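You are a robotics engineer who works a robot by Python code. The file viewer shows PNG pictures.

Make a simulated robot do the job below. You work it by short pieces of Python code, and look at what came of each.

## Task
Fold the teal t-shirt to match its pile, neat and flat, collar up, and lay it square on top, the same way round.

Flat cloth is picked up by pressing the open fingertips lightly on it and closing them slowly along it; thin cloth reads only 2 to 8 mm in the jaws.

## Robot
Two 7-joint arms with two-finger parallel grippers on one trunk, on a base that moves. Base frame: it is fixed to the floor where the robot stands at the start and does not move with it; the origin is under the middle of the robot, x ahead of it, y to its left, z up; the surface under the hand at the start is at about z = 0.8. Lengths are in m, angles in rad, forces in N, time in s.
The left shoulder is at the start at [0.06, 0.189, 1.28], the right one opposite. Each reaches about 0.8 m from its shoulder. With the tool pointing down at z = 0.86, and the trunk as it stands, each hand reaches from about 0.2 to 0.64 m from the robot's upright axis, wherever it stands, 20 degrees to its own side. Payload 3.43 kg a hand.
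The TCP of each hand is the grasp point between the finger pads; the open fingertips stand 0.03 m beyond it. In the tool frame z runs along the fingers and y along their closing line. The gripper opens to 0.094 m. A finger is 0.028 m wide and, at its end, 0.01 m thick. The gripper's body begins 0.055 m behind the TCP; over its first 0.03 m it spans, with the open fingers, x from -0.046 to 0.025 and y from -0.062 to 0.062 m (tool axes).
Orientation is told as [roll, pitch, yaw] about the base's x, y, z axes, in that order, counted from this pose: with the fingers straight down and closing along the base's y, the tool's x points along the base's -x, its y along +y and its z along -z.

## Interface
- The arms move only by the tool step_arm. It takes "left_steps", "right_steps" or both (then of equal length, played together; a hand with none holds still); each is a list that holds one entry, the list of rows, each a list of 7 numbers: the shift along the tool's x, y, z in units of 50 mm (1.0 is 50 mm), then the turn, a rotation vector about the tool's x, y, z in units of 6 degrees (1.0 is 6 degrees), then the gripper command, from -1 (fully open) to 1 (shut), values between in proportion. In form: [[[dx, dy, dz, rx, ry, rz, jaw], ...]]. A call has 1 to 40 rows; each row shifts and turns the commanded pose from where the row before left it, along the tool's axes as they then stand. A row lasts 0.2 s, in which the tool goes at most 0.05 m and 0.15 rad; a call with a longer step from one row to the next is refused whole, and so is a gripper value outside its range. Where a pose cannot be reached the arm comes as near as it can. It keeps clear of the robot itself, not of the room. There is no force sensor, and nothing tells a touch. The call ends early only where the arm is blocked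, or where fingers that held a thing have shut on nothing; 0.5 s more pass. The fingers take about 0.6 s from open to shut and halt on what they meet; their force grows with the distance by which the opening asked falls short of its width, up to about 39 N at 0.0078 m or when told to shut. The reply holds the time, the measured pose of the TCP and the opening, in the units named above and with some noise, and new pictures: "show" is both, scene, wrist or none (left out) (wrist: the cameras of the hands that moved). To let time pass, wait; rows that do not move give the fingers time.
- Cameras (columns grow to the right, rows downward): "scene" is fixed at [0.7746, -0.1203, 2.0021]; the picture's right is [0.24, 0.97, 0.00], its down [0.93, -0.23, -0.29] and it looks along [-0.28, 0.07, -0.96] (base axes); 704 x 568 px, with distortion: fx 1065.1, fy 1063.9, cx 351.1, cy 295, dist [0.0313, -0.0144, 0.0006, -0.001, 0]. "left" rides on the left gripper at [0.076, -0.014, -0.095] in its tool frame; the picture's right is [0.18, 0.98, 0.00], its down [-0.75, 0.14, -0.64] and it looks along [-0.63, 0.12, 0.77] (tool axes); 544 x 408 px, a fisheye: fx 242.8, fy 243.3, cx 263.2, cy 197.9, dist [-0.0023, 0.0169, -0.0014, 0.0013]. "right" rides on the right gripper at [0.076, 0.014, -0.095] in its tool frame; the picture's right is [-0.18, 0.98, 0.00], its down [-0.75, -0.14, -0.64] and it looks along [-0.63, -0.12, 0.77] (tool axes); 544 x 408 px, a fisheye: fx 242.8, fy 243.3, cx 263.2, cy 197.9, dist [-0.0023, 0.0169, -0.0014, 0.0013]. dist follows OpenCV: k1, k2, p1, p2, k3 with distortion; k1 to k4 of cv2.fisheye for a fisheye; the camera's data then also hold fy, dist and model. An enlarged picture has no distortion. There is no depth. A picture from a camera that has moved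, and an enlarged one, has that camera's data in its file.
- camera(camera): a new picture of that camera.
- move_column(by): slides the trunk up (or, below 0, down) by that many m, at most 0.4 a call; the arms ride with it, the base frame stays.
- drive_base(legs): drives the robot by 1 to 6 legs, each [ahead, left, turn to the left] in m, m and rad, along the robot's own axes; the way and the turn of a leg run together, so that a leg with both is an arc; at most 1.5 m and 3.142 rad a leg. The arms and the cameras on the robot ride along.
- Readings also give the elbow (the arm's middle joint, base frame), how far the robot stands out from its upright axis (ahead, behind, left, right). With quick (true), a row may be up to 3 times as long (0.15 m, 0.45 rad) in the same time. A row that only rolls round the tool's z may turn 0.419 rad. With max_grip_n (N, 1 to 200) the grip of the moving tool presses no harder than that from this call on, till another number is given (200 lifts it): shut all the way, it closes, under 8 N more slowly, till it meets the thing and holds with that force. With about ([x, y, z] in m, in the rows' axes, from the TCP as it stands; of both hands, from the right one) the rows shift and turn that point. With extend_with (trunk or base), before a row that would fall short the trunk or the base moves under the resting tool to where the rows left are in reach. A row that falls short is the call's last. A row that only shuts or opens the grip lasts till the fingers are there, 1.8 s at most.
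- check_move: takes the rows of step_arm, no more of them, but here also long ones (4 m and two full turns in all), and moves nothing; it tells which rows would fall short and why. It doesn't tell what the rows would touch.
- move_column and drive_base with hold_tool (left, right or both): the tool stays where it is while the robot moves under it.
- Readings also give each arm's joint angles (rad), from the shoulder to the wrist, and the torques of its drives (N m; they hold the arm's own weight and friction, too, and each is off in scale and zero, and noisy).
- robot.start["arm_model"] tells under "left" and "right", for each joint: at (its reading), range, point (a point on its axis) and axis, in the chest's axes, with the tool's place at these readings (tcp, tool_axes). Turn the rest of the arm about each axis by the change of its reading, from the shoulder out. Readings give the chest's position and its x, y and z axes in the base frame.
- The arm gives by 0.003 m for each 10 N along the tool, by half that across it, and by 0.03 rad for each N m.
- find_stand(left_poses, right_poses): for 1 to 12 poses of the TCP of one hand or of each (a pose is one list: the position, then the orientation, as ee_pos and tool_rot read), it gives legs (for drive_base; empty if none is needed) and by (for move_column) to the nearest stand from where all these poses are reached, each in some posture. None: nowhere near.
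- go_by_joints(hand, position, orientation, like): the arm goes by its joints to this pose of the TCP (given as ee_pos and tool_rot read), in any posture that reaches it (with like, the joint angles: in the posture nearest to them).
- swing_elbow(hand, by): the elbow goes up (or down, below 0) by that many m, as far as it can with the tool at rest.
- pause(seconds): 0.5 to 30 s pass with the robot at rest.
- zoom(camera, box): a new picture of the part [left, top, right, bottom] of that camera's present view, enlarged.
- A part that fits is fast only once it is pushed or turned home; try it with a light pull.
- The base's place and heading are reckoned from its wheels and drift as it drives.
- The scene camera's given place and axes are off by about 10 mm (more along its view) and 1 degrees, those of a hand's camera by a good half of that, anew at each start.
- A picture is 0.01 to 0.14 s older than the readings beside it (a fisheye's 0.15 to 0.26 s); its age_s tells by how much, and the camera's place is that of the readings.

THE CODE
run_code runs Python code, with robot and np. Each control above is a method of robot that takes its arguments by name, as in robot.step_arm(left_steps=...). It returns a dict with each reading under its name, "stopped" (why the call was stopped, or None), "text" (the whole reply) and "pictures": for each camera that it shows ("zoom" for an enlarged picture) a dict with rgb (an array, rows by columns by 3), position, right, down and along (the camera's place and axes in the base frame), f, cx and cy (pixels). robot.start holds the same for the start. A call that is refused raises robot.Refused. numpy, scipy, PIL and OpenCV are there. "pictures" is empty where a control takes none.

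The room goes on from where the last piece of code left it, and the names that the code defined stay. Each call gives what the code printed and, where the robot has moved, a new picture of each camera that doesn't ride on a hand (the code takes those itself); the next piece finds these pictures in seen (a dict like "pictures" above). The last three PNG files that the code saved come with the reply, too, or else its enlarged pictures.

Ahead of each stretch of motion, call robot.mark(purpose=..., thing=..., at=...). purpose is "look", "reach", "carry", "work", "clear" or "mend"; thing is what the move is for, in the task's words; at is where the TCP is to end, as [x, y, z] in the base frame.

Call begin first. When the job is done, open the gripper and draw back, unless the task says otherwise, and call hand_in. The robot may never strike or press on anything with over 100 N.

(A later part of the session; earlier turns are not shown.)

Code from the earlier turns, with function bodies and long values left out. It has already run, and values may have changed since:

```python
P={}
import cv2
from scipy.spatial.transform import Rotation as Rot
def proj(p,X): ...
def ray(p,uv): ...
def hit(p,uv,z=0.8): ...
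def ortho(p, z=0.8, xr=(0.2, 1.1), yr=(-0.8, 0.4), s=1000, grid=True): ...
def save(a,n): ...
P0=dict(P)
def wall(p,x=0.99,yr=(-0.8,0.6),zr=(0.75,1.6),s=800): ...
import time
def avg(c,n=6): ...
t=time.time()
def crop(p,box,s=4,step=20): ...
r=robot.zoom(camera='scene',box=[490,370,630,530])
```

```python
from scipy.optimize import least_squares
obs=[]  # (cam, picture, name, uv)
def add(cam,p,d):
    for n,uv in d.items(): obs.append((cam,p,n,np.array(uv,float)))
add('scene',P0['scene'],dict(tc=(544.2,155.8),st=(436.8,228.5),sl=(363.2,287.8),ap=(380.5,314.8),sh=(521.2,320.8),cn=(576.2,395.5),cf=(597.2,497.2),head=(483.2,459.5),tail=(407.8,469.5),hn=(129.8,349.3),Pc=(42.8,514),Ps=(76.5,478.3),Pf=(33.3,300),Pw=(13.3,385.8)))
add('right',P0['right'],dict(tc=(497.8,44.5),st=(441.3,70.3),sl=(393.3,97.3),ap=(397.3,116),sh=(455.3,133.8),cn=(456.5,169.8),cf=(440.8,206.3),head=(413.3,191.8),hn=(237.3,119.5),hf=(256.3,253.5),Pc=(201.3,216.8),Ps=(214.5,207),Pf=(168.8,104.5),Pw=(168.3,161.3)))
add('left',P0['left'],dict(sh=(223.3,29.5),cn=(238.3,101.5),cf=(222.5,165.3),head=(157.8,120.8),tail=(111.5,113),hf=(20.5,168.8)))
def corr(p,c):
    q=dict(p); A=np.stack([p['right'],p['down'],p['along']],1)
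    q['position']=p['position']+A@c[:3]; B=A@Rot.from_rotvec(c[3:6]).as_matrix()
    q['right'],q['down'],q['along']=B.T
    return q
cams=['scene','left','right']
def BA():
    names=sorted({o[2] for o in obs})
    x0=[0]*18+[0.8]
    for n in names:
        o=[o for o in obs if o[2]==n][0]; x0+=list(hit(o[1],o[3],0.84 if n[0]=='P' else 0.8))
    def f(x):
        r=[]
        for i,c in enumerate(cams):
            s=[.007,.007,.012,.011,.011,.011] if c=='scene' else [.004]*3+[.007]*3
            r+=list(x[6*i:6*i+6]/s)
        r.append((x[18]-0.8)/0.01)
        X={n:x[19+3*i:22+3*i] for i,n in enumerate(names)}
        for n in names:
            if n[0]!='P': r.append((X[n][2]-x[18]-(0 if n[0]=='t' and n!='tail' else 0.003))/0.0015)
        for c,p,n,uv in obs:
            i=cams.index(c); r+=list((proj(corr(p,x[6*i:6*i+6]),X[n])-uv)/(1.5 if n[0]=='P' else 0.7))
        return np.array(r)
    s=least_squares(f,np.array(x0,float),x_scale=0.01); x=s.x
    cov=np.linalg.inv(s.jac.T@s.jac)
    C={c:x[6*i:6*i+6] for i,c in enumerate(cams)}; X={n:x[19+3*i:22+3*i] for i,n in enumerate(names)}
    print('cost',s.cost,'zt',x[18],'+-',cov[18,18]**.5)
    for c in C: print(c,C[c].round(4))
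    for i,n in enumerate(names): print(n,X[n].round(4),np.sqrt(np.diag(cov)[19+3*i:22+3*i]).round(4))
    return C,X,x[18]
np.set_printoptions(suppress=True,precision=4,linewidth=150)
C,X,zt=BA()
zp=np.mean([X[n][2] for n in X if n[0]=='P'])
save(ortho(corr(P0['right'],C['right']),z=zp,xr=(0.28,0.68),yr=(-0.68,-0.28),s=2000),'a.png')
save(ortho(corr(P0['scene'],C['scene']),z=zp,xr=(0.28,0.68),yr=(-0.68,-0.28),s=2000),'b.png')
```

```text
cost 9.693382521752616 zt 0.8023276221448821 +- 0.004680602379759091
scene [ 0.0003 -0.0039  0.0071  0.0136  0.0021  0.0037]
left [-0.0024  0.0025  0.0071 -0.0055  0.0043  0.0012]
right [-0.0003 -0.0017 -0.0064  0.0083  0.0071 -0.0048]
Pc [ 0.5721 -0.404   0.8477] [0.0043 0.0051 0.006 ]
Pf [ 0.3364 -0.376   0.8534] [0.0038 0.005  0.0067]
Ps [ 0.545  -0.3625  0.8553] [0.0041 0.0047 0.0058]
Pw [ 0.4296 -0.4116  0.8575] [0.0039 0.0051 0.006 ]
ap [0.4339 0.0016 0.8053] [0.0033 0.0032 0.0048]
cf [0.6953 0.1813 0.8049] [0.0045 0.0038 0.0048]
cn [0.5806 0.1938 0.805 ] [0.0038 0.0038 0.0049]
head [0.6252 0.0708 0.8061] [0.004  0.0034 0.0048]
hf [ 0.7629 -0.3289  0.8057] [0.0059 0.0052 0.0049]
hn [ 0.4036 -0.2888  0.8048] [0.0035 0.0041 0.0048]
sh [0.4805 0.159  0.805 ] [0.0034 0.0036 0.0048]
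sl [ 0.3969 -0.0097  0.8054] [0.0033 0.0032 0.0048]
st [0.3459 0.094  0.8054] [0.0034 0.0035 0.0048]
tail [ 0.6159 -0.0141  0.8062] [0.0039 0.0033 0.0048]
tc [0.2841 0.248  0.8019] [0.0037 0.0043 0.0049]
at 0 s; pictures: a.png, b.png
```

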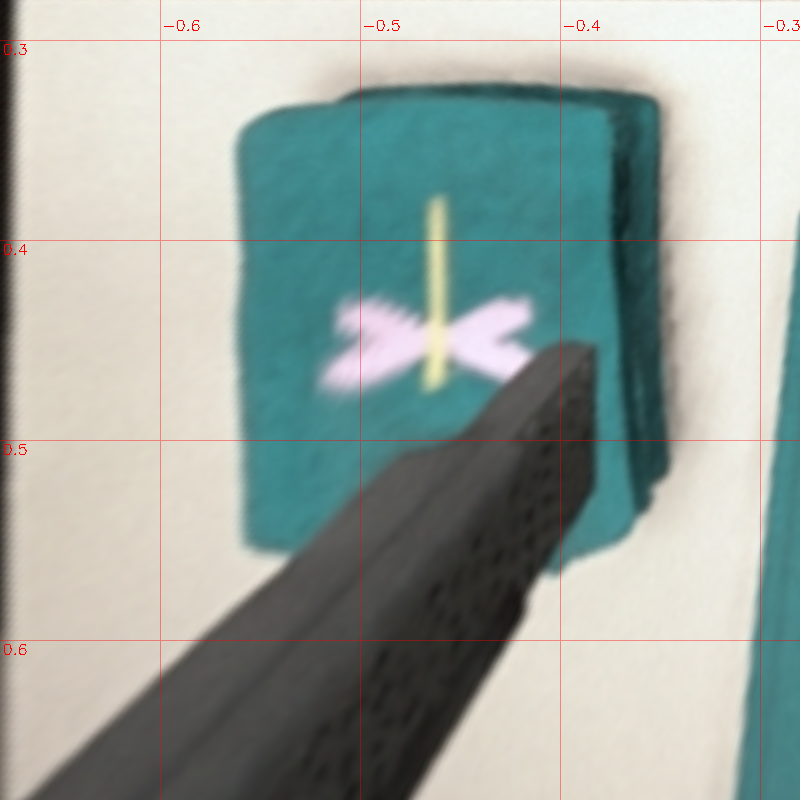

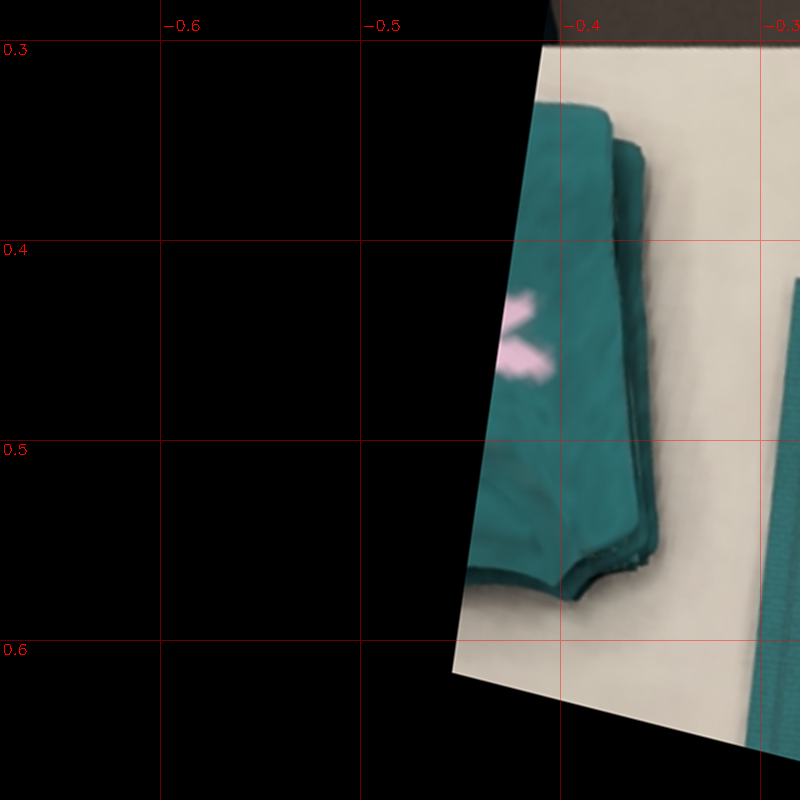

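```python
from scipy.spatial.transform import Slerp
from scipy.interpolate import PchipInterpolator, CubicSpline
R0=np.diag([-1.,1,-1])
def Rof(rpy): return Rot.from_euler('xyz',rpy).as_matrix()@R0
def rpy(R): return Rot.from_matrix(R@R0).as_euler('xyz')
def Rax(ax,ang): ax=np.array(ax,float); return Rot.from_rotvec(ax/np.linalg.norm(ax)*ang).as_matrix()
Z=np.array([0,0,1.]); D=np.pi/180
def jaw(w): return float(np.clip(1-2*w/0.094,-1,1))
S=robot.start
cmd={h:[np.array(S[h+'_ee_pos'],float),Rof(S[h+'_tool_rot']),0.094] for h in ['left','right']}
def mkrows(h,path,c=None):
    p,R,w=c or cmd[h]; rows=[]
    for q,Q,w in path:
        rows.append([*map(float,R.T@(q-p)/0.05),*map(float,Rot.from_matrix(R.T@Q).as_rotvec()/(6*D)),jaw(w)]); p,R=q,Q
    return rows
def show(r):
    print('t',r['time_s'],'stopped',r['stopped'])
    for h in ['left','right']:
        p=np.array(r[h+'_ee_pos']); e=Rot.from_matrix(Rof(r[h+'_tool_rot'])@cmd[h][1].T).as_rotvec()
        print(h,p,'err mm',((p-cmd[h][0])*1000).round(1),'rot',e.round(3),'open',r[h+'_opening'],'\n   q',r[h+'_joint angles'],'tau',r[h+'_joint torques'])
    print('chest',r['chest position'],'base',r['robot x, y, heading'])
def go(L=None,R=None,**kw):
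    global last
    a={}
    if L: a['left_steps']=[mkrows('left',L)]
    if R: a['right_steps']=[mkrows('right',R)]
    r=robot.step_arm(**a,**kw); last=r
    if L: cmd['left']=list(L[-1])
    if R: cmd['right']=list(R[-1])
    show(r)
    if r['stopped']: print(r['text'])
    return r
def chk(L=None,R=None):
    a={}
    if L: a['left_steps']=[mkrows('left',L)]
    if R: a['right_steps']=[mkrows('right',R)]
    r=robot.check_move(**a); print(r['text']); return r
def ease(t): return t*t*(3-2*t)
def seg(c0,c1,n,via=None,e=ease):
    out=[]; rv=Rot.from_matrix(c1[1]@c0[1].T).as_rotvec()
    for i in range(1,n+1):
        s=e(i/n)
        p=c0[0]+(c1[0]-c0[0])*s if via is None else (1-s)**2*c0[0]+2*s*(1-s)*np.array(via)+s*s*c1[0]
        out.append((p,Rot.from_rotvec(rv*s).as_matrix()@c0[1],c0[2]+(c1[2]-c0[2])*s))
    return out
def tip(p,R,w): return (np.array(p,float)-0.03*R[:,2],R,w)   # pose from the fingertip point
def setframe(hn,hf,cn,cf):
    O=(hn+hf)/2; a=((cn+cf)/2-O); a[2]=0; a/=np.linalg.norm(a); b=np.cross(a,Z); O=O*[1,1,0]; return O,a,b
O,A,B=setframe(X['hn'],X['hf'],X['cn'],X['cf'])
def sp(a,b,z): return O+a*A+b*B+z*Z
for n in X: print(n,round((X[n]-O)@A,4),round((X[n]-O)@B,4))
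def Rdown(xdir):
    x=np.array(xdir,float); x/=np.linalg.norm(x); z=-Z; return np.stack([x,np.cross(z,x),z],1)
RL,RR=Rdown(A),Rdown(-A)
print(rpy(RL)/D,rpy(RR)/D)
def plan(a,R): return [tip(sp(a,-.097,.85),R,.045),tip(sp(a,-.097,.80),R,.045),tip(sp(a,.04,1.0),R,.045),tip(sp(a,-.18,.81),Rax(A,-35*D)@R,.045),tip(sp(a,0,.80),R,.045),tip(sp(a,-.19,.98),R,.045),tip(sp(a,-.02,.81),Rax(A,20*D)@R,.045)]
print((Rax(A,-35*D)@RL)[:,2])
chk(plan(.452,RL),plan(.018,RR));
```

```text
Pc -0.0958 -0.0006
Pf -0.0937 -0.238
Ps -0.0575 -0.0321
Pw -0.1189 -0.1415
ap 0.2923 -0.1824
cf 0.4995 0.0577
cn 0.4994 -0.0577
head 0.382 0.0002
hf -0.0002 0.1808
hn 0.0002 -0.1808
sh 0.4538 -0.1533
sl 0.277 -0.218
st 0.3745 -0.28
tail 0.2966 0.0002
tc 0.5208 -0.3583
[  0.       0.     -96.2862] [ 0.      0.     83.7138]
[ 0.5701 -0.0628 -0.8192]
left hand would fall short: row 3, 4, 5, 7 (row 3: joint 6 at its end (1 is at the shoulder); short by 0.088 m and 0.0 rad; no clear posture reaches the last pose from here; it does with the base 0.2 m ahead and 0.0 to the left; with extend_with the robot looks for a place from which the rows are in reach)
right hand would fall short: row 3, 4, 5, 7 (row 3: joint 6 at its end (1 is at the shoulder); short by 0.028 m and 0.0 rad; no clear posture reaches the last pose from here; it does with the base 0.2 m ahead and 0.0 to the left; it does with the tool turned by [-0.052, -0.524, 0.0] rad about the base axes; with extend_with the robot looks for a place from which the rows are in reach)
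at 0 s; pictures: scene
```

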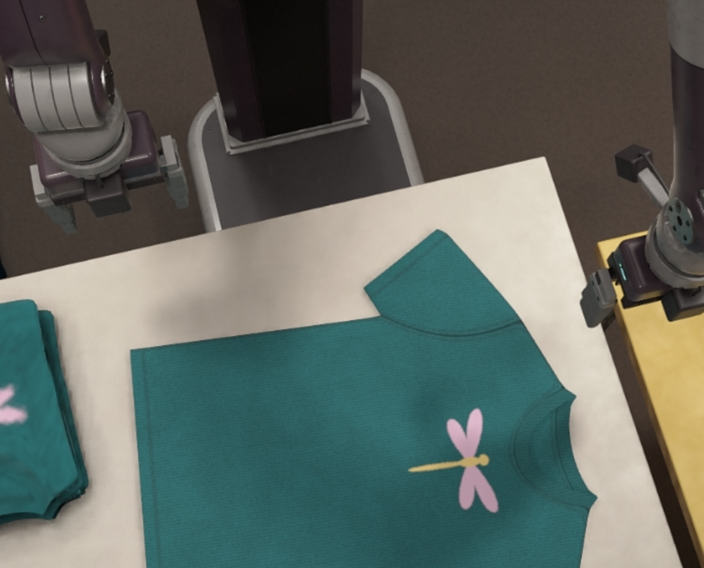

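```python
AM=robot.start['arm_model']
def fk(h,q,pts=False):
    m=AM[h]; R=np.eye(3); t=np.zeros(3); J=[]
    for i in range(7):
        p=np.array(m['point'][i]); ax=np.array(m['axis'][i]); J.append((R@p+t,R@ax))
        Ri=Rax(ax,q[i]-m['at'][i]); t=t+R@(p-Ri@p); R=R@Ri
    P_=R@np.array(m['tcp'])+t; Q=R@np.array(m['tool_axes']).T
    return (P_,Q,J) if pts else (P_,Q)
def ik(h,p,R,q0=None,chest=(0.0027,0,1.2793),head=0.):
    m=AM[h]; lo,hi=np.array(m['range']).T; q0=np.array(m['at'] if q0 is None else q0)
    Rc=Rax(Z,head); p=Rc.T@(np.array(p)-chest); R=Rc.T@R
    def f(q):
        a,b=fk(h,q); return np.r_[(a-p)*10,Rot.from_matrix(b@R.T).as_rotvec()*3,0.003*(q-q0)]
    s=least_squares(f,np.clip(q0,lo+.031,hi-.031),bounds=(lo+.03,hi-.03),max_nfev=60)
    return s.x,np.linalg.norm(s.fun[:3])/10+np.linalg.norm(s.fun[3:6])/30
q0=np.array(AM['left']['at']); q0[6]=-1.6
for cz in [1.2793,1.41]:
  for tilt in [-35,-15,0,20]:
    print('chest',cz,'tilt',tilt)
    for z in [0.80,0.9,1.0,1.1]:
        s=''
        for x in np.arange(0.3,0.76,0.05):
            p,R,_=tip([x,0.15,z],Rax([0,1,0],tilt*D)@Rdown([0,1,0]),0)
            q,e=ik('left',p,R,q0,chest=(0,0,cz)); s+=f' {x:.2f}' if e<0.002 else '   - '
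        print('  z',z,s)
```

```text
chest 1.2793 tilt -35
  z 0.8  0.30 0.35 0.40 0.45 0.50 0.55 0.60 0.65 0.70   - 
  z 0.9  0.30 0.35 0.40 0.45 0.50 0.55 0.60 0.65   -  0.75
  z 1.0  0.30 0.35 0.40 0.45 0.50 0.55 0.60 0.65 0.70 0.75
  z 1.1    -  0.35 0.40 0.45 0.50 0.55 0.60 0.65 0.70 0.75
chest 1.2793 tilt -15
  z 0.8  0.30 0.35 0.40 0.45 0.50 0.55 0.60 0.65   -    - 
  z 0.9  0.30 0.35 0.40 0.45 0.50 0.55 0.60 0.65   -    - 
  z 1.0  0.30 0.35 0.40 0.45 0.50 0.55 0.60 0.65 0.70   - 
  z 1.1  0.30 0.35 0.40 0.45 0.50 0.55 0.60 0.65   -    - 
chest 1.2793 tilt 0
  z 0.8  0.30 0.35 0.40 0.45 0.50 0.55   -    -    -    - 
  z 0.9  0.30 0.35 0.40 0.45 0.50 0.55 0.60   -    -    - 
  z 1.0  0.30 0.35 0.40 0.45 0.50 0.55 0.60   -    -    - 
  z 1.1  0.30 0.35 0.40 0.45 0.50 0.55   -    -    -    - 
chest 1.2793 tilt 20
  z 0.8  0.30 0.35 0.40 0.45   -    -    -    -    -    - 
  z 0.9  0.30 0.35 0.40 0.45   -    -    -    -    -    - 
  z 1.0  0.30 0.35 0.40   -    -    -    -    -    -    - 
  z 1.1  0.30 0.35   -    -    -    -    -    -    -    - 
chest 1.41 tilt -35
  z 0.8  0.30 0.35 0.40 0.45 0.50 0.55 0.60   -    -    - 
  z 0.9  0.30 0.35 0.40 0.45 0.50 0.55 0.60 0.65   -    - 
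  z 1.0  0.30 0.35 0.40 0.45 0.50 0.55 0.60 0.65   -    - 
  z 1.1  0.30 0.35 0.40 0.45 0.50 0.55 0.60 0.65 0.70 0.75
chest 1.41 tilt -15
  z 0.8  0.30 0.35 0.40 0.45 0.50 0.55   -    -    -    - 
  z 0.9  0.30 0.35 0.40 0.45 0.50 0.55 0.60   -    -    - 
  z 1.0  0.30 0.35 0.40 0.45 0.50 0.55 0.60 0.65   -    - 
  z 1.1  0.30 0.35 0.40 0.45 0.50 0.55 0.60 0.65 0.70   - 
chest 1.41 tilt 0
  z 0.8  0.30 0.35 0.40 0.45 0.50   -    -    -    -    - 
  z 0.9  0.30 0.35 0.40 0.45 0.50 0.55   -    -    -    - 
  z 1.0  0.30 0.35 0.40 0.45 0.50 0.55 0.60   -    -    - 
  z 1.1  0.30 0.35 0.40 0.45 0.50 0.55 0.60   -    -    - 
chest 1.41 tilt 20
  z 0.8  0.30 0.35 0.40   -    -    -    -    -    -    - 
  z 0.9  0.30 0.35 0.40 0.45   -    -    -    -    -    - 
  z 1.0  0.30 0.35 0.40 0.45   -    -    -    -    -    - 
  z 1.1  0.30 0.35 0.40 0.45   -    -    -    -    -    -
at 0 s; pictures: none, as the robot has not moved
```

```python
aL,aR,bF=.452,.019,-.097
tL=tip(sp(aL,bF,.84),RL,.046); tR=tip(sp(aR,bF,.84),RR,.046)
L=seg(cmd['left'],tL,19,via=tL[0]+[0,0,.12]); R=seg(cmd['right'],tR,19,via=tR[0]+[0,0,.14])
chk(L,R)
robot.mark(purpose='reach',thing='teal t-shirt: shoulder and hem on the near fold line',at=list(map(float,tL[0]-[0,0,.04])))
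go(L,R)
def look(cs=('left','right'),n=3,s=2):
    out={}
    for c in cs:
        out[c]=avg(c,n); save(crop(out[c],[0,0,544,408] if c!='scene' else [0,0,704,568],s,40),c+'.png')
    return out
P1=look()
```

```text
every row is in reach
t 5.0 stopped None
left [0.5353 0.1506 0.8711] err mm [-1.  -0.4  1.1] rot [ 0.    -0.     0.002] open 0.046 
   q [-0.08, 1.323, 0.154, 1.171, 0.002, 0.492, -1.6] tau [0.45, -17.56, -8.43, -3.86, -0.12, 0.09, -0.02]
right [ 0.4875 -0.2795  0.8709] err mm [-1.4 -0.1  0.9] rot [-0.002  0.003 -0.002] open 0.046 
   q [0.208, 1.18, 0.311, 1.293, -0.007, 0.36, -1.662] tau [0.01, -15.66, -8.51, -3.02, 0.09, -0.07, -0.03]
chest [0.0033, -0.0005, 1.2796] base [-0.0029, 0.0005, 0.001]
at 5 s; pictures: scene, left.png, right.png
```

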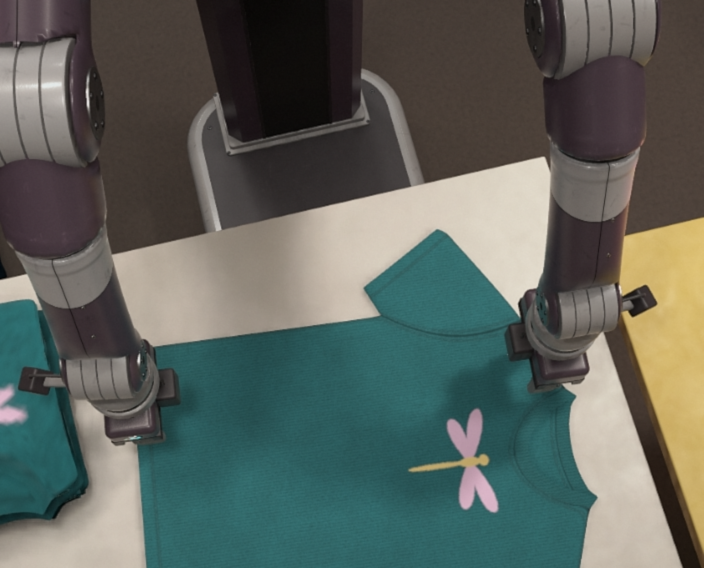

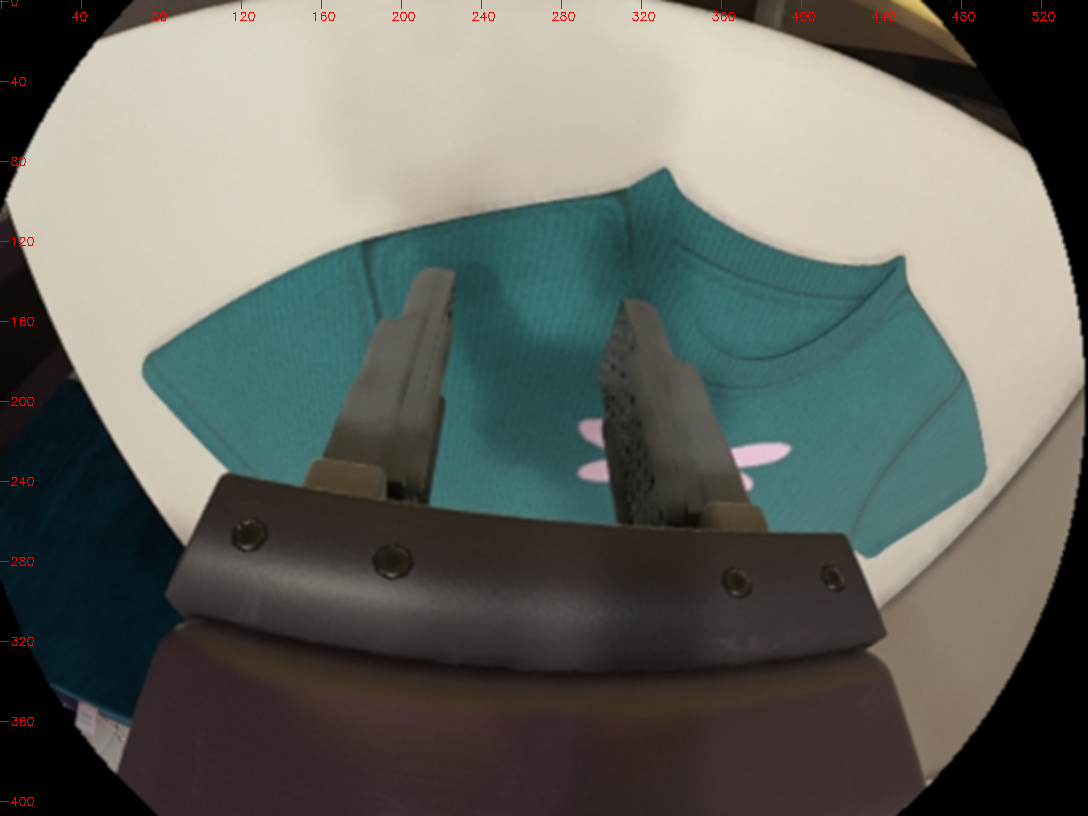

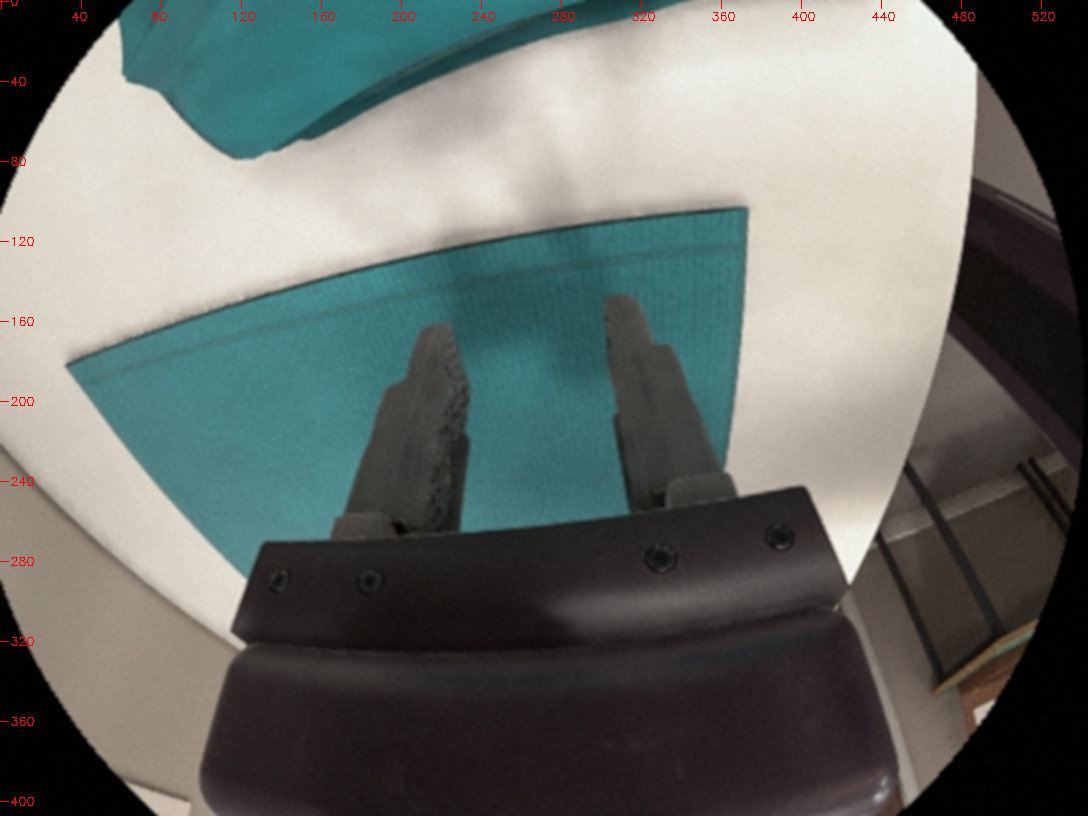

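```python
add('left',P1['left'],dict(sh=(180.5,120),cn=(332.5,83),cf=(451.5,127.5)))
add('right',P1['right'],dict(hn=(373.5,103),hf=(32.5,182),Pc=(61.5,37.5)))
C,X,zt=BA()
O,A,B=setframe(X['hn'],X['hf'],X['cn'],X['cf'])
for h in ['left','right']:
    p=corr(P1[h],C[h]); o=crop(p,[150,60,400,260],4)
    pos=np.array(last[h+'_ee_pos']); Rm=Rof(last[h+'_tool_rot'])
    for dz,col in [(0,(255,255,0)),(pos[2]-0.03-zt,(255,0,255))]:
      for sy in [-1,1]:
        pts=np.array([pos+Rm@[x,sy*y,0.03+dz] for x,y in [(-.014,.023),(.014,.023),(.014,.033),(-.014,.033)]])
        uv=(proj(p,pts)-[150,60]+.5)*4; cv2.polylines(o,[uv.astype(np.int32)],True,col,1)
    save(o,h+'.png'); print(h,(pos-O)@A,(pos-O)@B)
```

```text
cost 14.665347464462812 zt 0.7996147958083096 +- 0.002874999274674675
scene [-0.0001 -0.0045  0.0007  0.0152 -0.0003  0.    ]
left [-0.0005 -0.0012  0.0063 -0.0031  0.0033 -0.0034]
right [-0.0048 -0.0017 -0.0086  0.0128  0.0086 -0.0101]
Pc [ 0.5712 -0.4086  0.8483] [0.002  0.0021 0.0035]
Pf [ 0.3337 -0.3811  0.8532] [0.0022 0.0028 0.006 ]
Ps [ 0.5435 -0.3668  0.8538] [0.002  0.0023 0.005 ]
Pw [ 0.4276 -0.4166  0.8568] [0.0021 0.0027 0.0053]
ap [ 0.4299 -0.0006  0.8028] [0.001  0.0011 0.0031]
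cf [0.6922 0.1814 0.8018] [0.0013 0.0011 0.003 ]
cn [0.577  0.1936 0.8025] [0.0009 0.0009 0.003 ]
head [0.6223 0.0701 0.803 ] [0.001 0.001 0.003]
hf [ 0.7618 -0.3315  0.803 ] [0.0029 0.0021 0.003 ]
hn [ 0.4004 -0.2936  0.8022] [0.0012 0.0013 0.0031]
sh [0.4757 0.1587 0.8021] [0.0007 0.0009 0.0029]
sl [ 0.3926 -0.0121  0.803 ] [0.001  0.0012 0.0031]
st [0.3408 0.0923 0.8029] [0.0011 0.0013 0.0031]
tail [ 0.6132 -0.0155  0.8032] [0.0011 0.0011 0.0031]
tc [0.2777 0.2472 0.7994] [0.0014 0.0018 0.0032]
left 0.4556671027185972 -0.09481914403621654
right 0.022922729630910122 -0.09659609674936064
at 5 s; pictures: left.png, right.png
```

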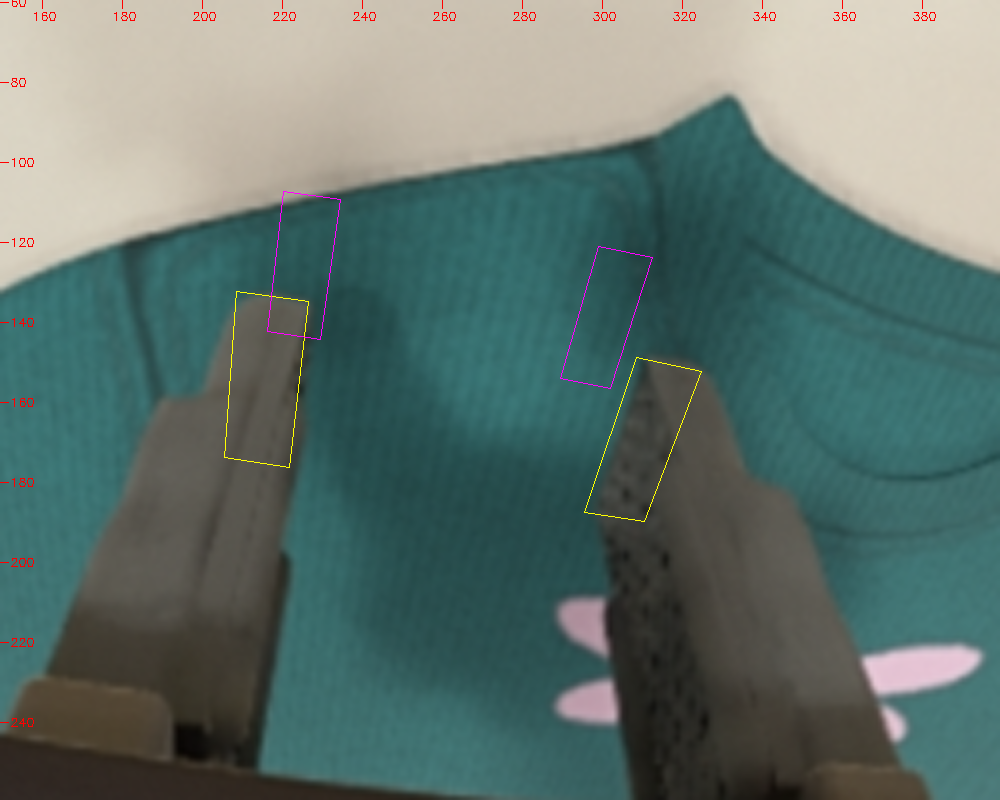

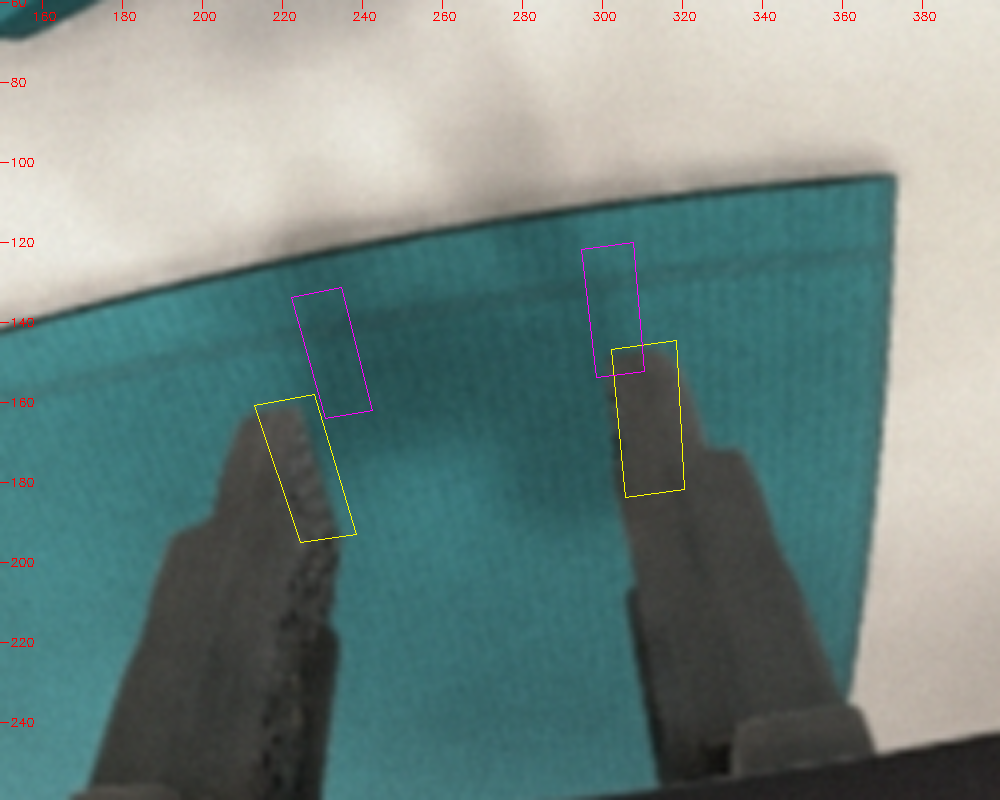

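```python
print(cmd['left'][0], cmd['right'][0])
RL,RR=cmd['left'][1],cmd['right'][1]
tL=tip(sp(.454,-.095,.800),RL,.046); tR=tip(sp(.019,-.095,.800),RR,.046)
go(seg(cmd['left'],tL,6),seg(cmd['right'],tR,6))
P2=look()
```

```text
[0.5363 0.151  0.87  ] [ 0.4889 -0.2794  0.87  ]
t 6.4 stopped None
left [0.5343 0.1491 0.8346] err mm [-0.6  0.1  4.6] rot [-0.    -0.004  0.002] open 0.046 
   q [-0.082, 1.445, 0.141, 1.066, 0.002, 0.483, -1.599] tau [-0.33, -13.34, -5.75, -2.27, -0.06, 0.07, -0.19]
right [ 0.4874 -0.284   0.8323] err mm [-1.3 -0.4  2.3] rot [-0.002  0.002 -0.002] open 0.046 
   q [0.218, 1.311, 0.297, 1.182, -0.005, 0.353, -1.67] tau [-0.69, -14.46, -7.26, -2.37, -0.01, -0.14, 0.07]
chest [0.0019, -0.0005, 1.2797] base [-0.0029, 0.0005, 0.001]
at 7 s; pictures: scene, left.png, right.png
```

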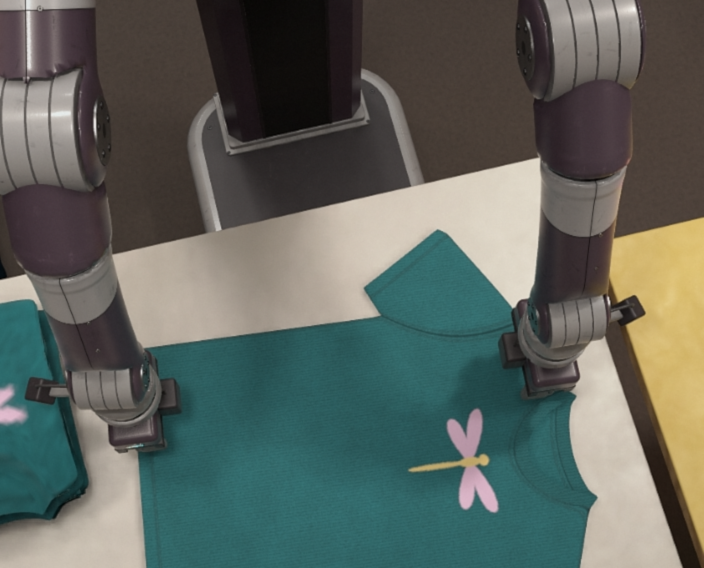

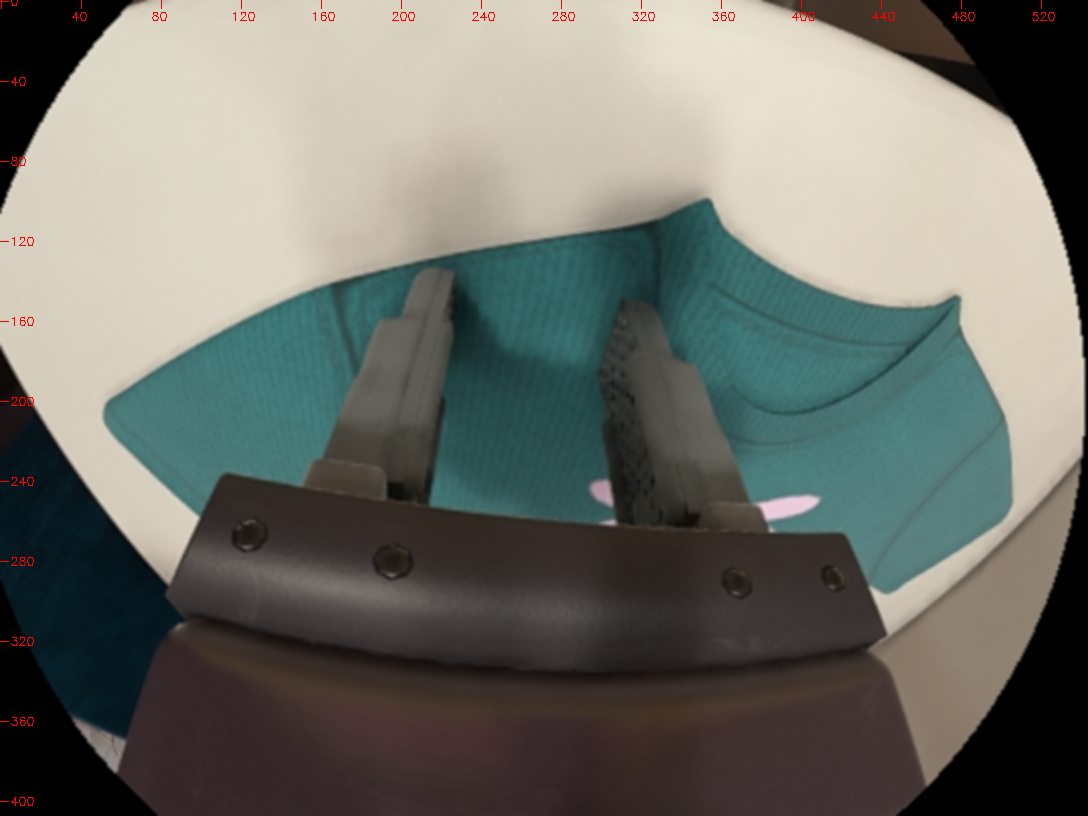

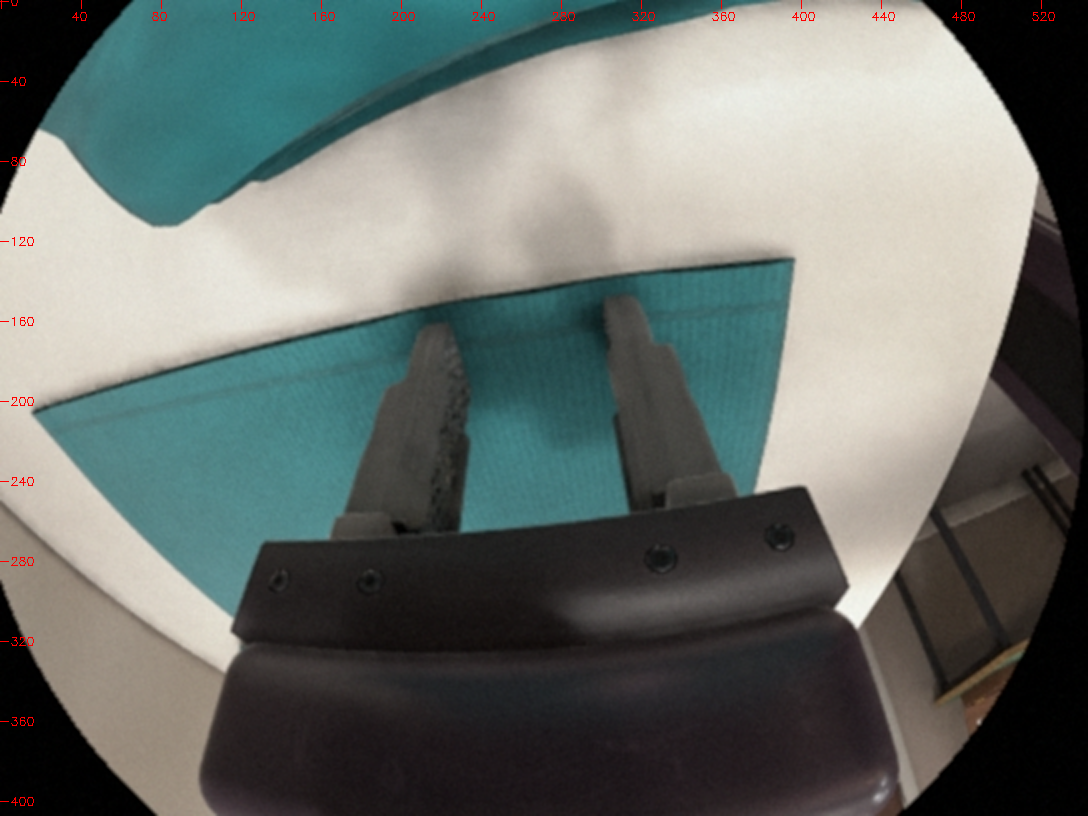

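```python
def closing(h,dz=0,w0=None,step=.004):
    p,Rm,w=cmd[h]; ws=list(np.arange(w-step,.0135,-step))+[0,0]
    return [(p+[0,0,dz],Rm,x) for x in ws]
robot.mark(purpose='work',thing='teal t-shirt: pinch the near fold line',at=list(map(float,cmd['left'][0])))
go(closing('left',.001),closing('right',-.0008))
P3=look()
```

```text
t 15.3 stopped None
left [0.5347 0.149  0.8347] err mm [-0.2  0.   3.7] rot [-0.    -0.002  0.002] open 0.005 
   q [-0.084, 1.447, 0.14, 1.061, 0.0, 0.49, -1.595] tau [0.24, -14.3, -6.02, -1.52, -0.26, 0.01, -0.11]
right [ 0.4872 -0.2842  0.832 ] err mm [-1.5 -0.6  2.8] rot [-0.003 -0.003 -0.002] open 0.0043 
   q [0.218, 1.307, 0.3, 1.185, -0.009, 0.342, -1.669] tau [-0.24, -13.27, -6.71, -2.16, 0.02, -0.17, 0.03]
chest [0.0019, -0.0003, 1.2795] base [-0.0029, 0.0005, 0.001]
at 15 s; pictures: scene, left.png, right.png
```

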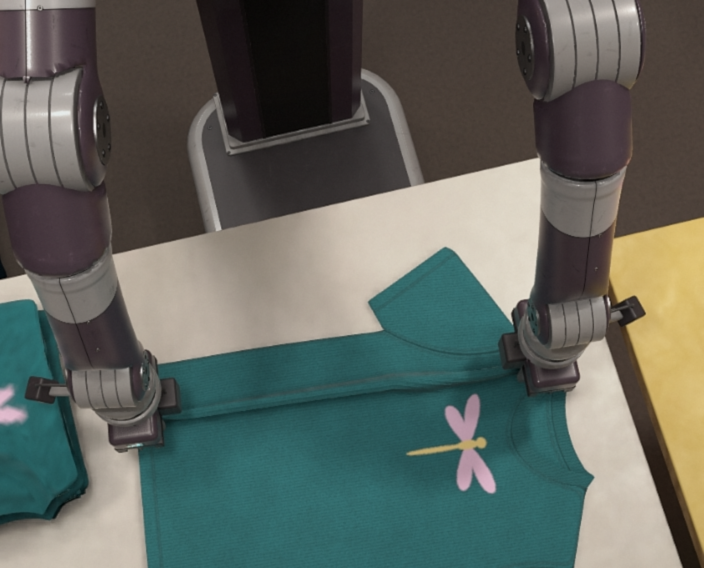

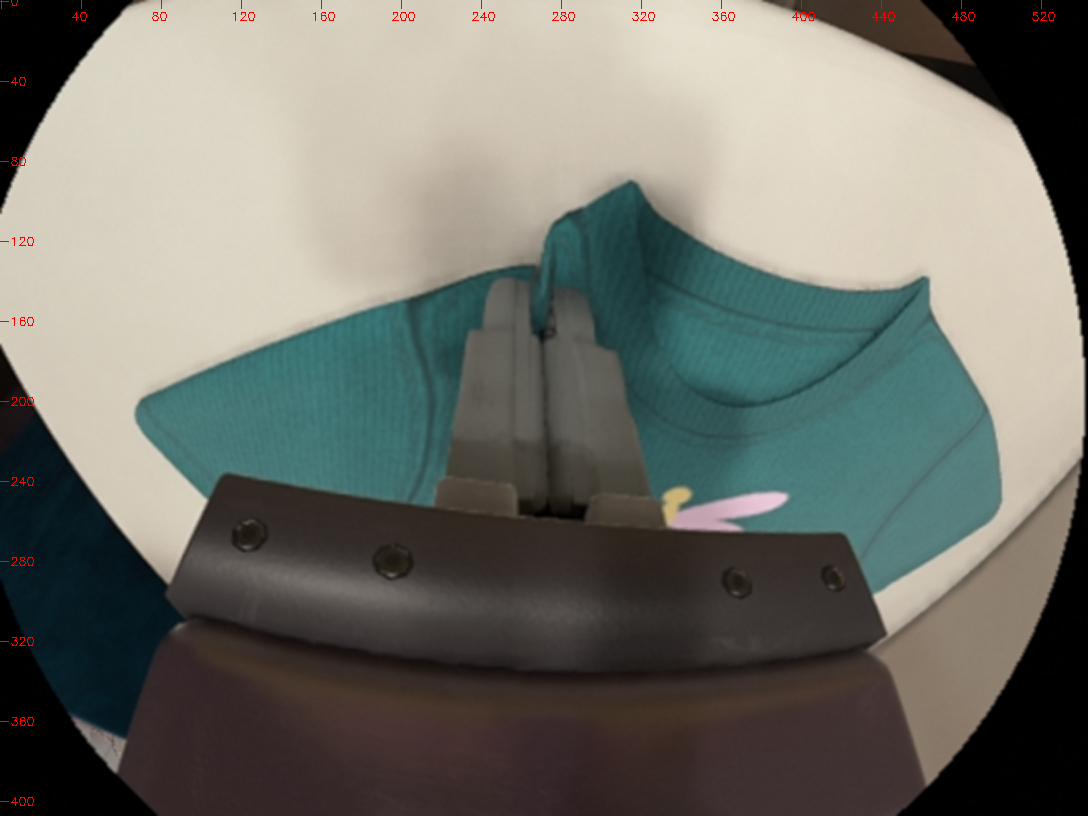

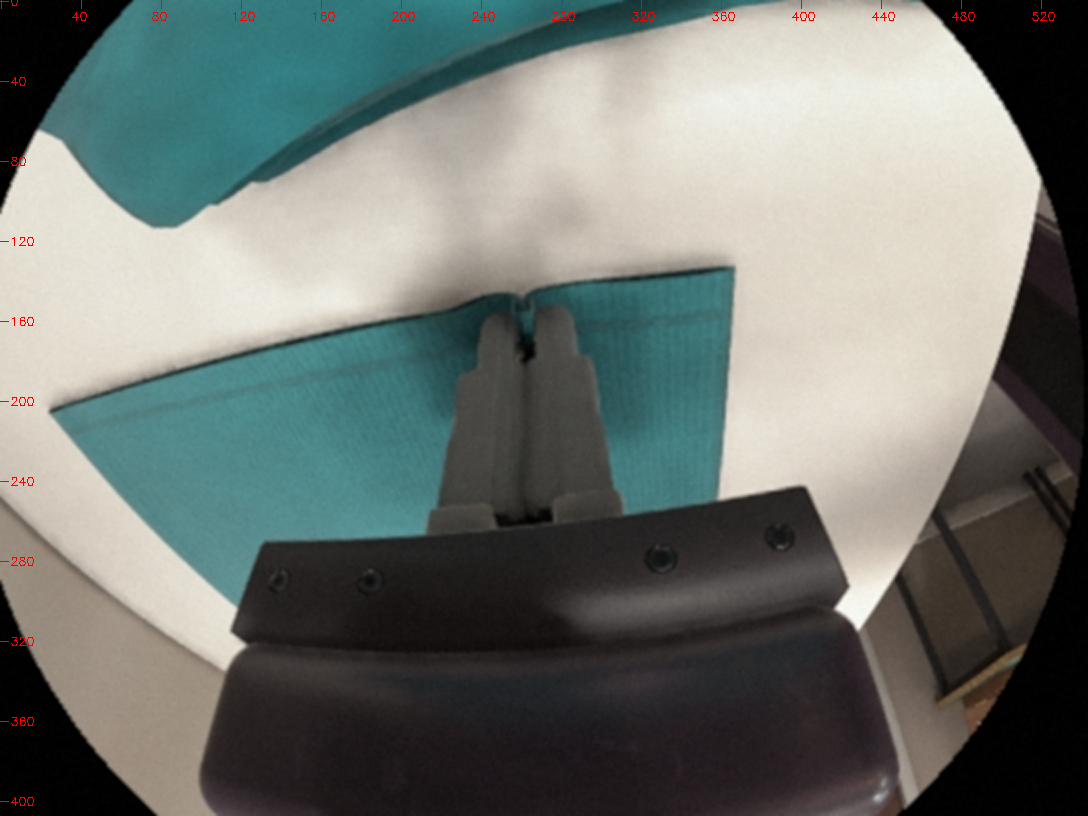

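```python
def tipof(c): return c[0]+0.03*c[1][:,2]
def pair(M,phi,sep,tilt,w=0,dz=(0,0)):
    # phi: turn of the line from +y toward +x; left hand at the +line end; tilt<0: fingers point ahead
    a=np.array([np.sin(phi),np.cos(phi),0]); T=Rax(a,tilt); M=np.array(M,float)
    return tip(M+a*sep/2+dz[0]*Z,T@Rdown(a),w),tip(M-a*sep/2+dz[1]*Z,T@Rdown(-a),w)
def pairpath(keys,n,w=0,dz=(0,0),e=ease,wfun=None):
    K=np.array(keys,float)  # x,y,z,phi,sep,tilt
    d=np.linalg.norm(np.diff(K[:,:3],axis=0),axis=1)+0.1*np.abs(np.diff(K[:,5]))+0.1*np.abs(np.diff(K[:,3])); s=np.r_[0,np.cumsum(d)]/d.sum()
    f=PchipInterpolator(s,K); L=[];R=[]
    for i in range(1,n+1):
        k=f(e(i/n)); l,r=pair(k[:3],k[3],k[4],k[5],w if wfun is None else wfun(i/n),dz); L.append(l);R.append(r)
    return L,R
tl,tr=tipof(cmd['left']),tipof(cmd['right']); M=(tl+tr)/2; d=tl-tr; phi=np.arctan2(d[0],d[1]); sep=np.hypot(d[0],d[1]); print(M,phi/D,sep)
DZ=(.001,-.001)
k0=[*M,phi,sep,0]
k1=[*(M+.02*B+.07*Z),phi,sep+.004,-8*D]
k2=[*(M+.065*B+.15*Z),phi,sep+.005,-20*D]
k3=[*(M+.11*B+.195*Z),phi,sep+.005,-28*D]
L,R=pairpath([k0,k1,k2,k3],14,dz=DZ)
r=chk(L,R)
if 'every row' in r['text']:
    robot.mark(purpose='work',thing='teal t-shirt: lift the near side to fold it behind',at=list(map(float,L[-1][0])))
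    go(L,R); P4=look()
```

```text
[ 0.5118 -0.0673  0.8001] 6.106384897736541 0.43499999999999994
every row is in reach
t 18.6 stopped None
left [0.6291 0.1412 1.0245] err mm [-1.5 -0.   1.9] rot [-0.    -0.    -0.004] open 0.005 
   q [-0.079, 0.934, 0.215, 1.374, 0.119, 0.129, -1.716] tau [0.96, -17.67, -9.42, -4.46, -0.11, -0.78, -0.12]
right [ 0.5828 -0.2965  1.0216] err mm [-1.  -0.2  1. ] rot [-0.002 -0.001 -0.   ] open 0.0043 
   q [0.223, 0.649, 0.67, 1.246, 0.562, 0.101, -2.234] tau [0.16, -14.83, -9.96, -4.54, 0.11, -0.83, -0.03]
chest [0.0032, -0.0006, 1.2793] base [-0.0029, 0.0005, 0.001]
at 19 s; pictures: scene, left.png, right.png
```

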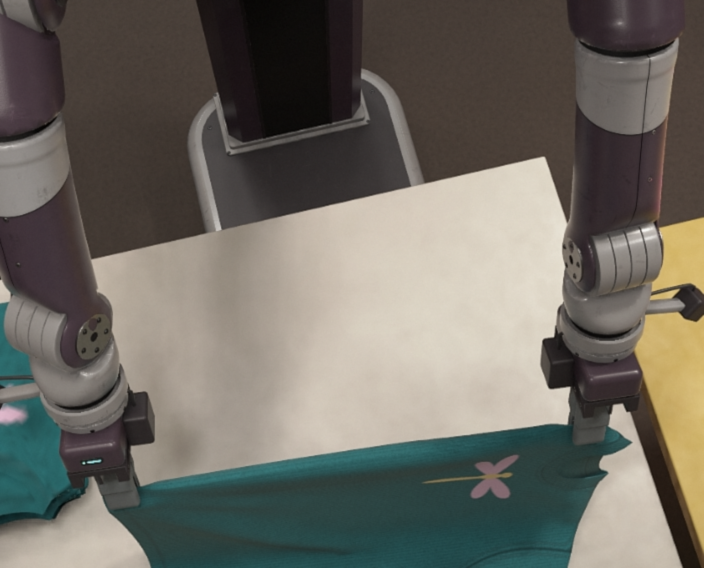

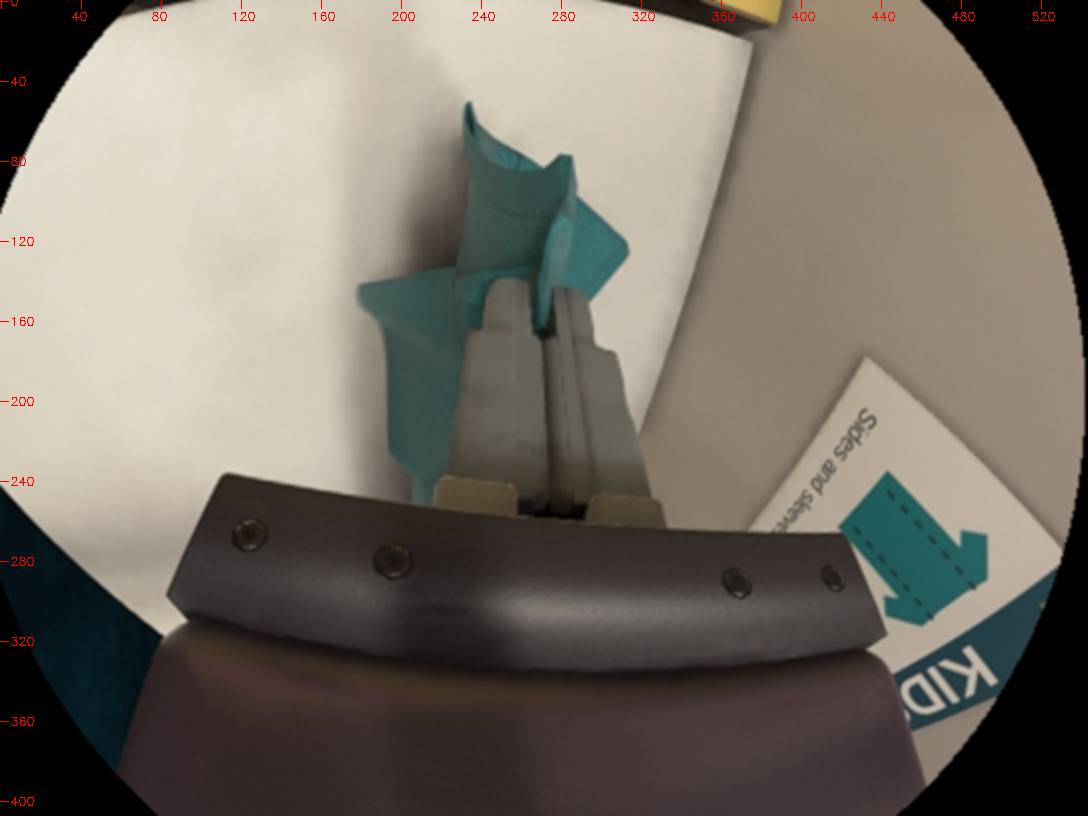

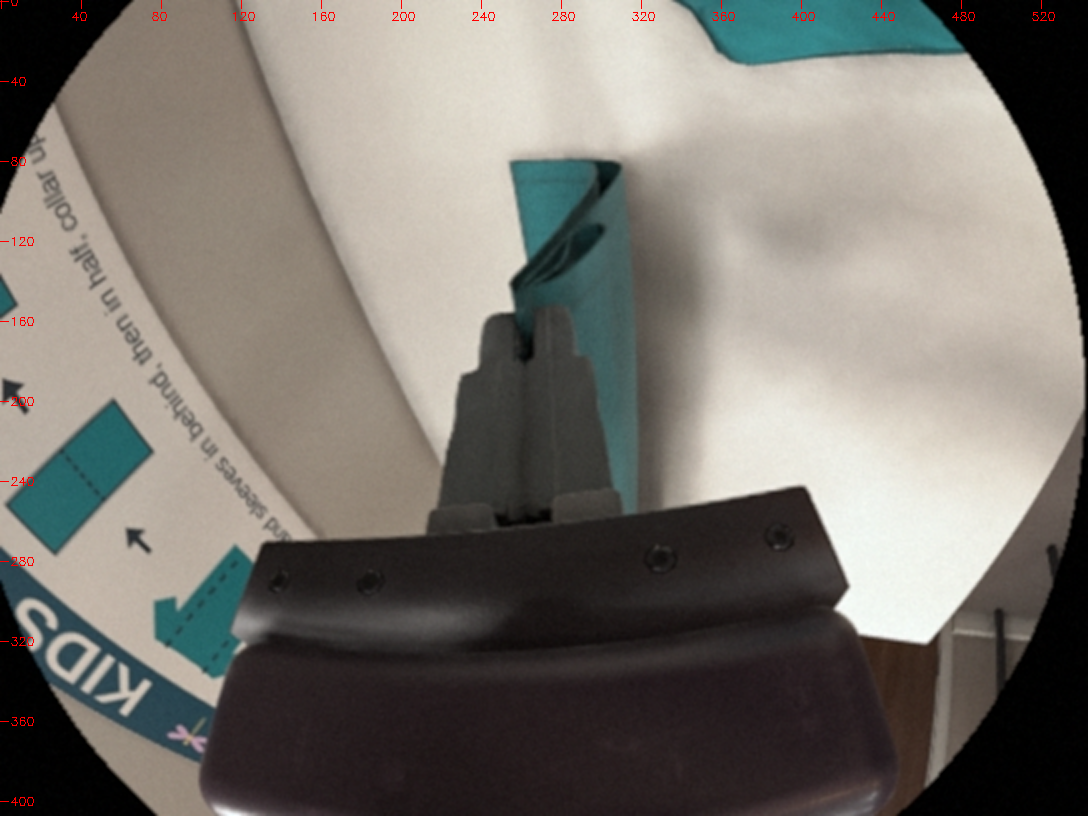

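```python
s5=sep+.005
keys=[k3,[.595,-.0765,.972,phi*.95,s5,-29*D],[.545,-.071,.94,phi*.75,s5,-30*D],[.485,-.066,.885,phi*.45,s5,-32*D],[.43,-.062,.843,phi*.15,s5,-34*D],[.39,-.06,.817,0,s5,-35*D],[.37,-.06,.813,0,s5-.002,-35*D]]
L,R=pairpath(keys,22,dz=DZ)
r=chk(L,R)
if 'every row' in r['text']:
    robot.mark(purpose='work',thing='teal t-shirt: lay the near side and sleeve in behind',at=list(map(float,L[-1][0])))
    go(L,R); P5=look()
```

```text
right hand would fall short: row 10, 11, 12, 13, 14, 15, 16, 17, 18, 19, 20 (row 10: joint 3, 7 at its end (1 is at the shoulder); short by 0.022 m and 0.017 rad; another posture of the arm reaches the last pose; with extend_with the robot looks for a place from which the rows are in reach)
at 19 s; pictures: scene
```

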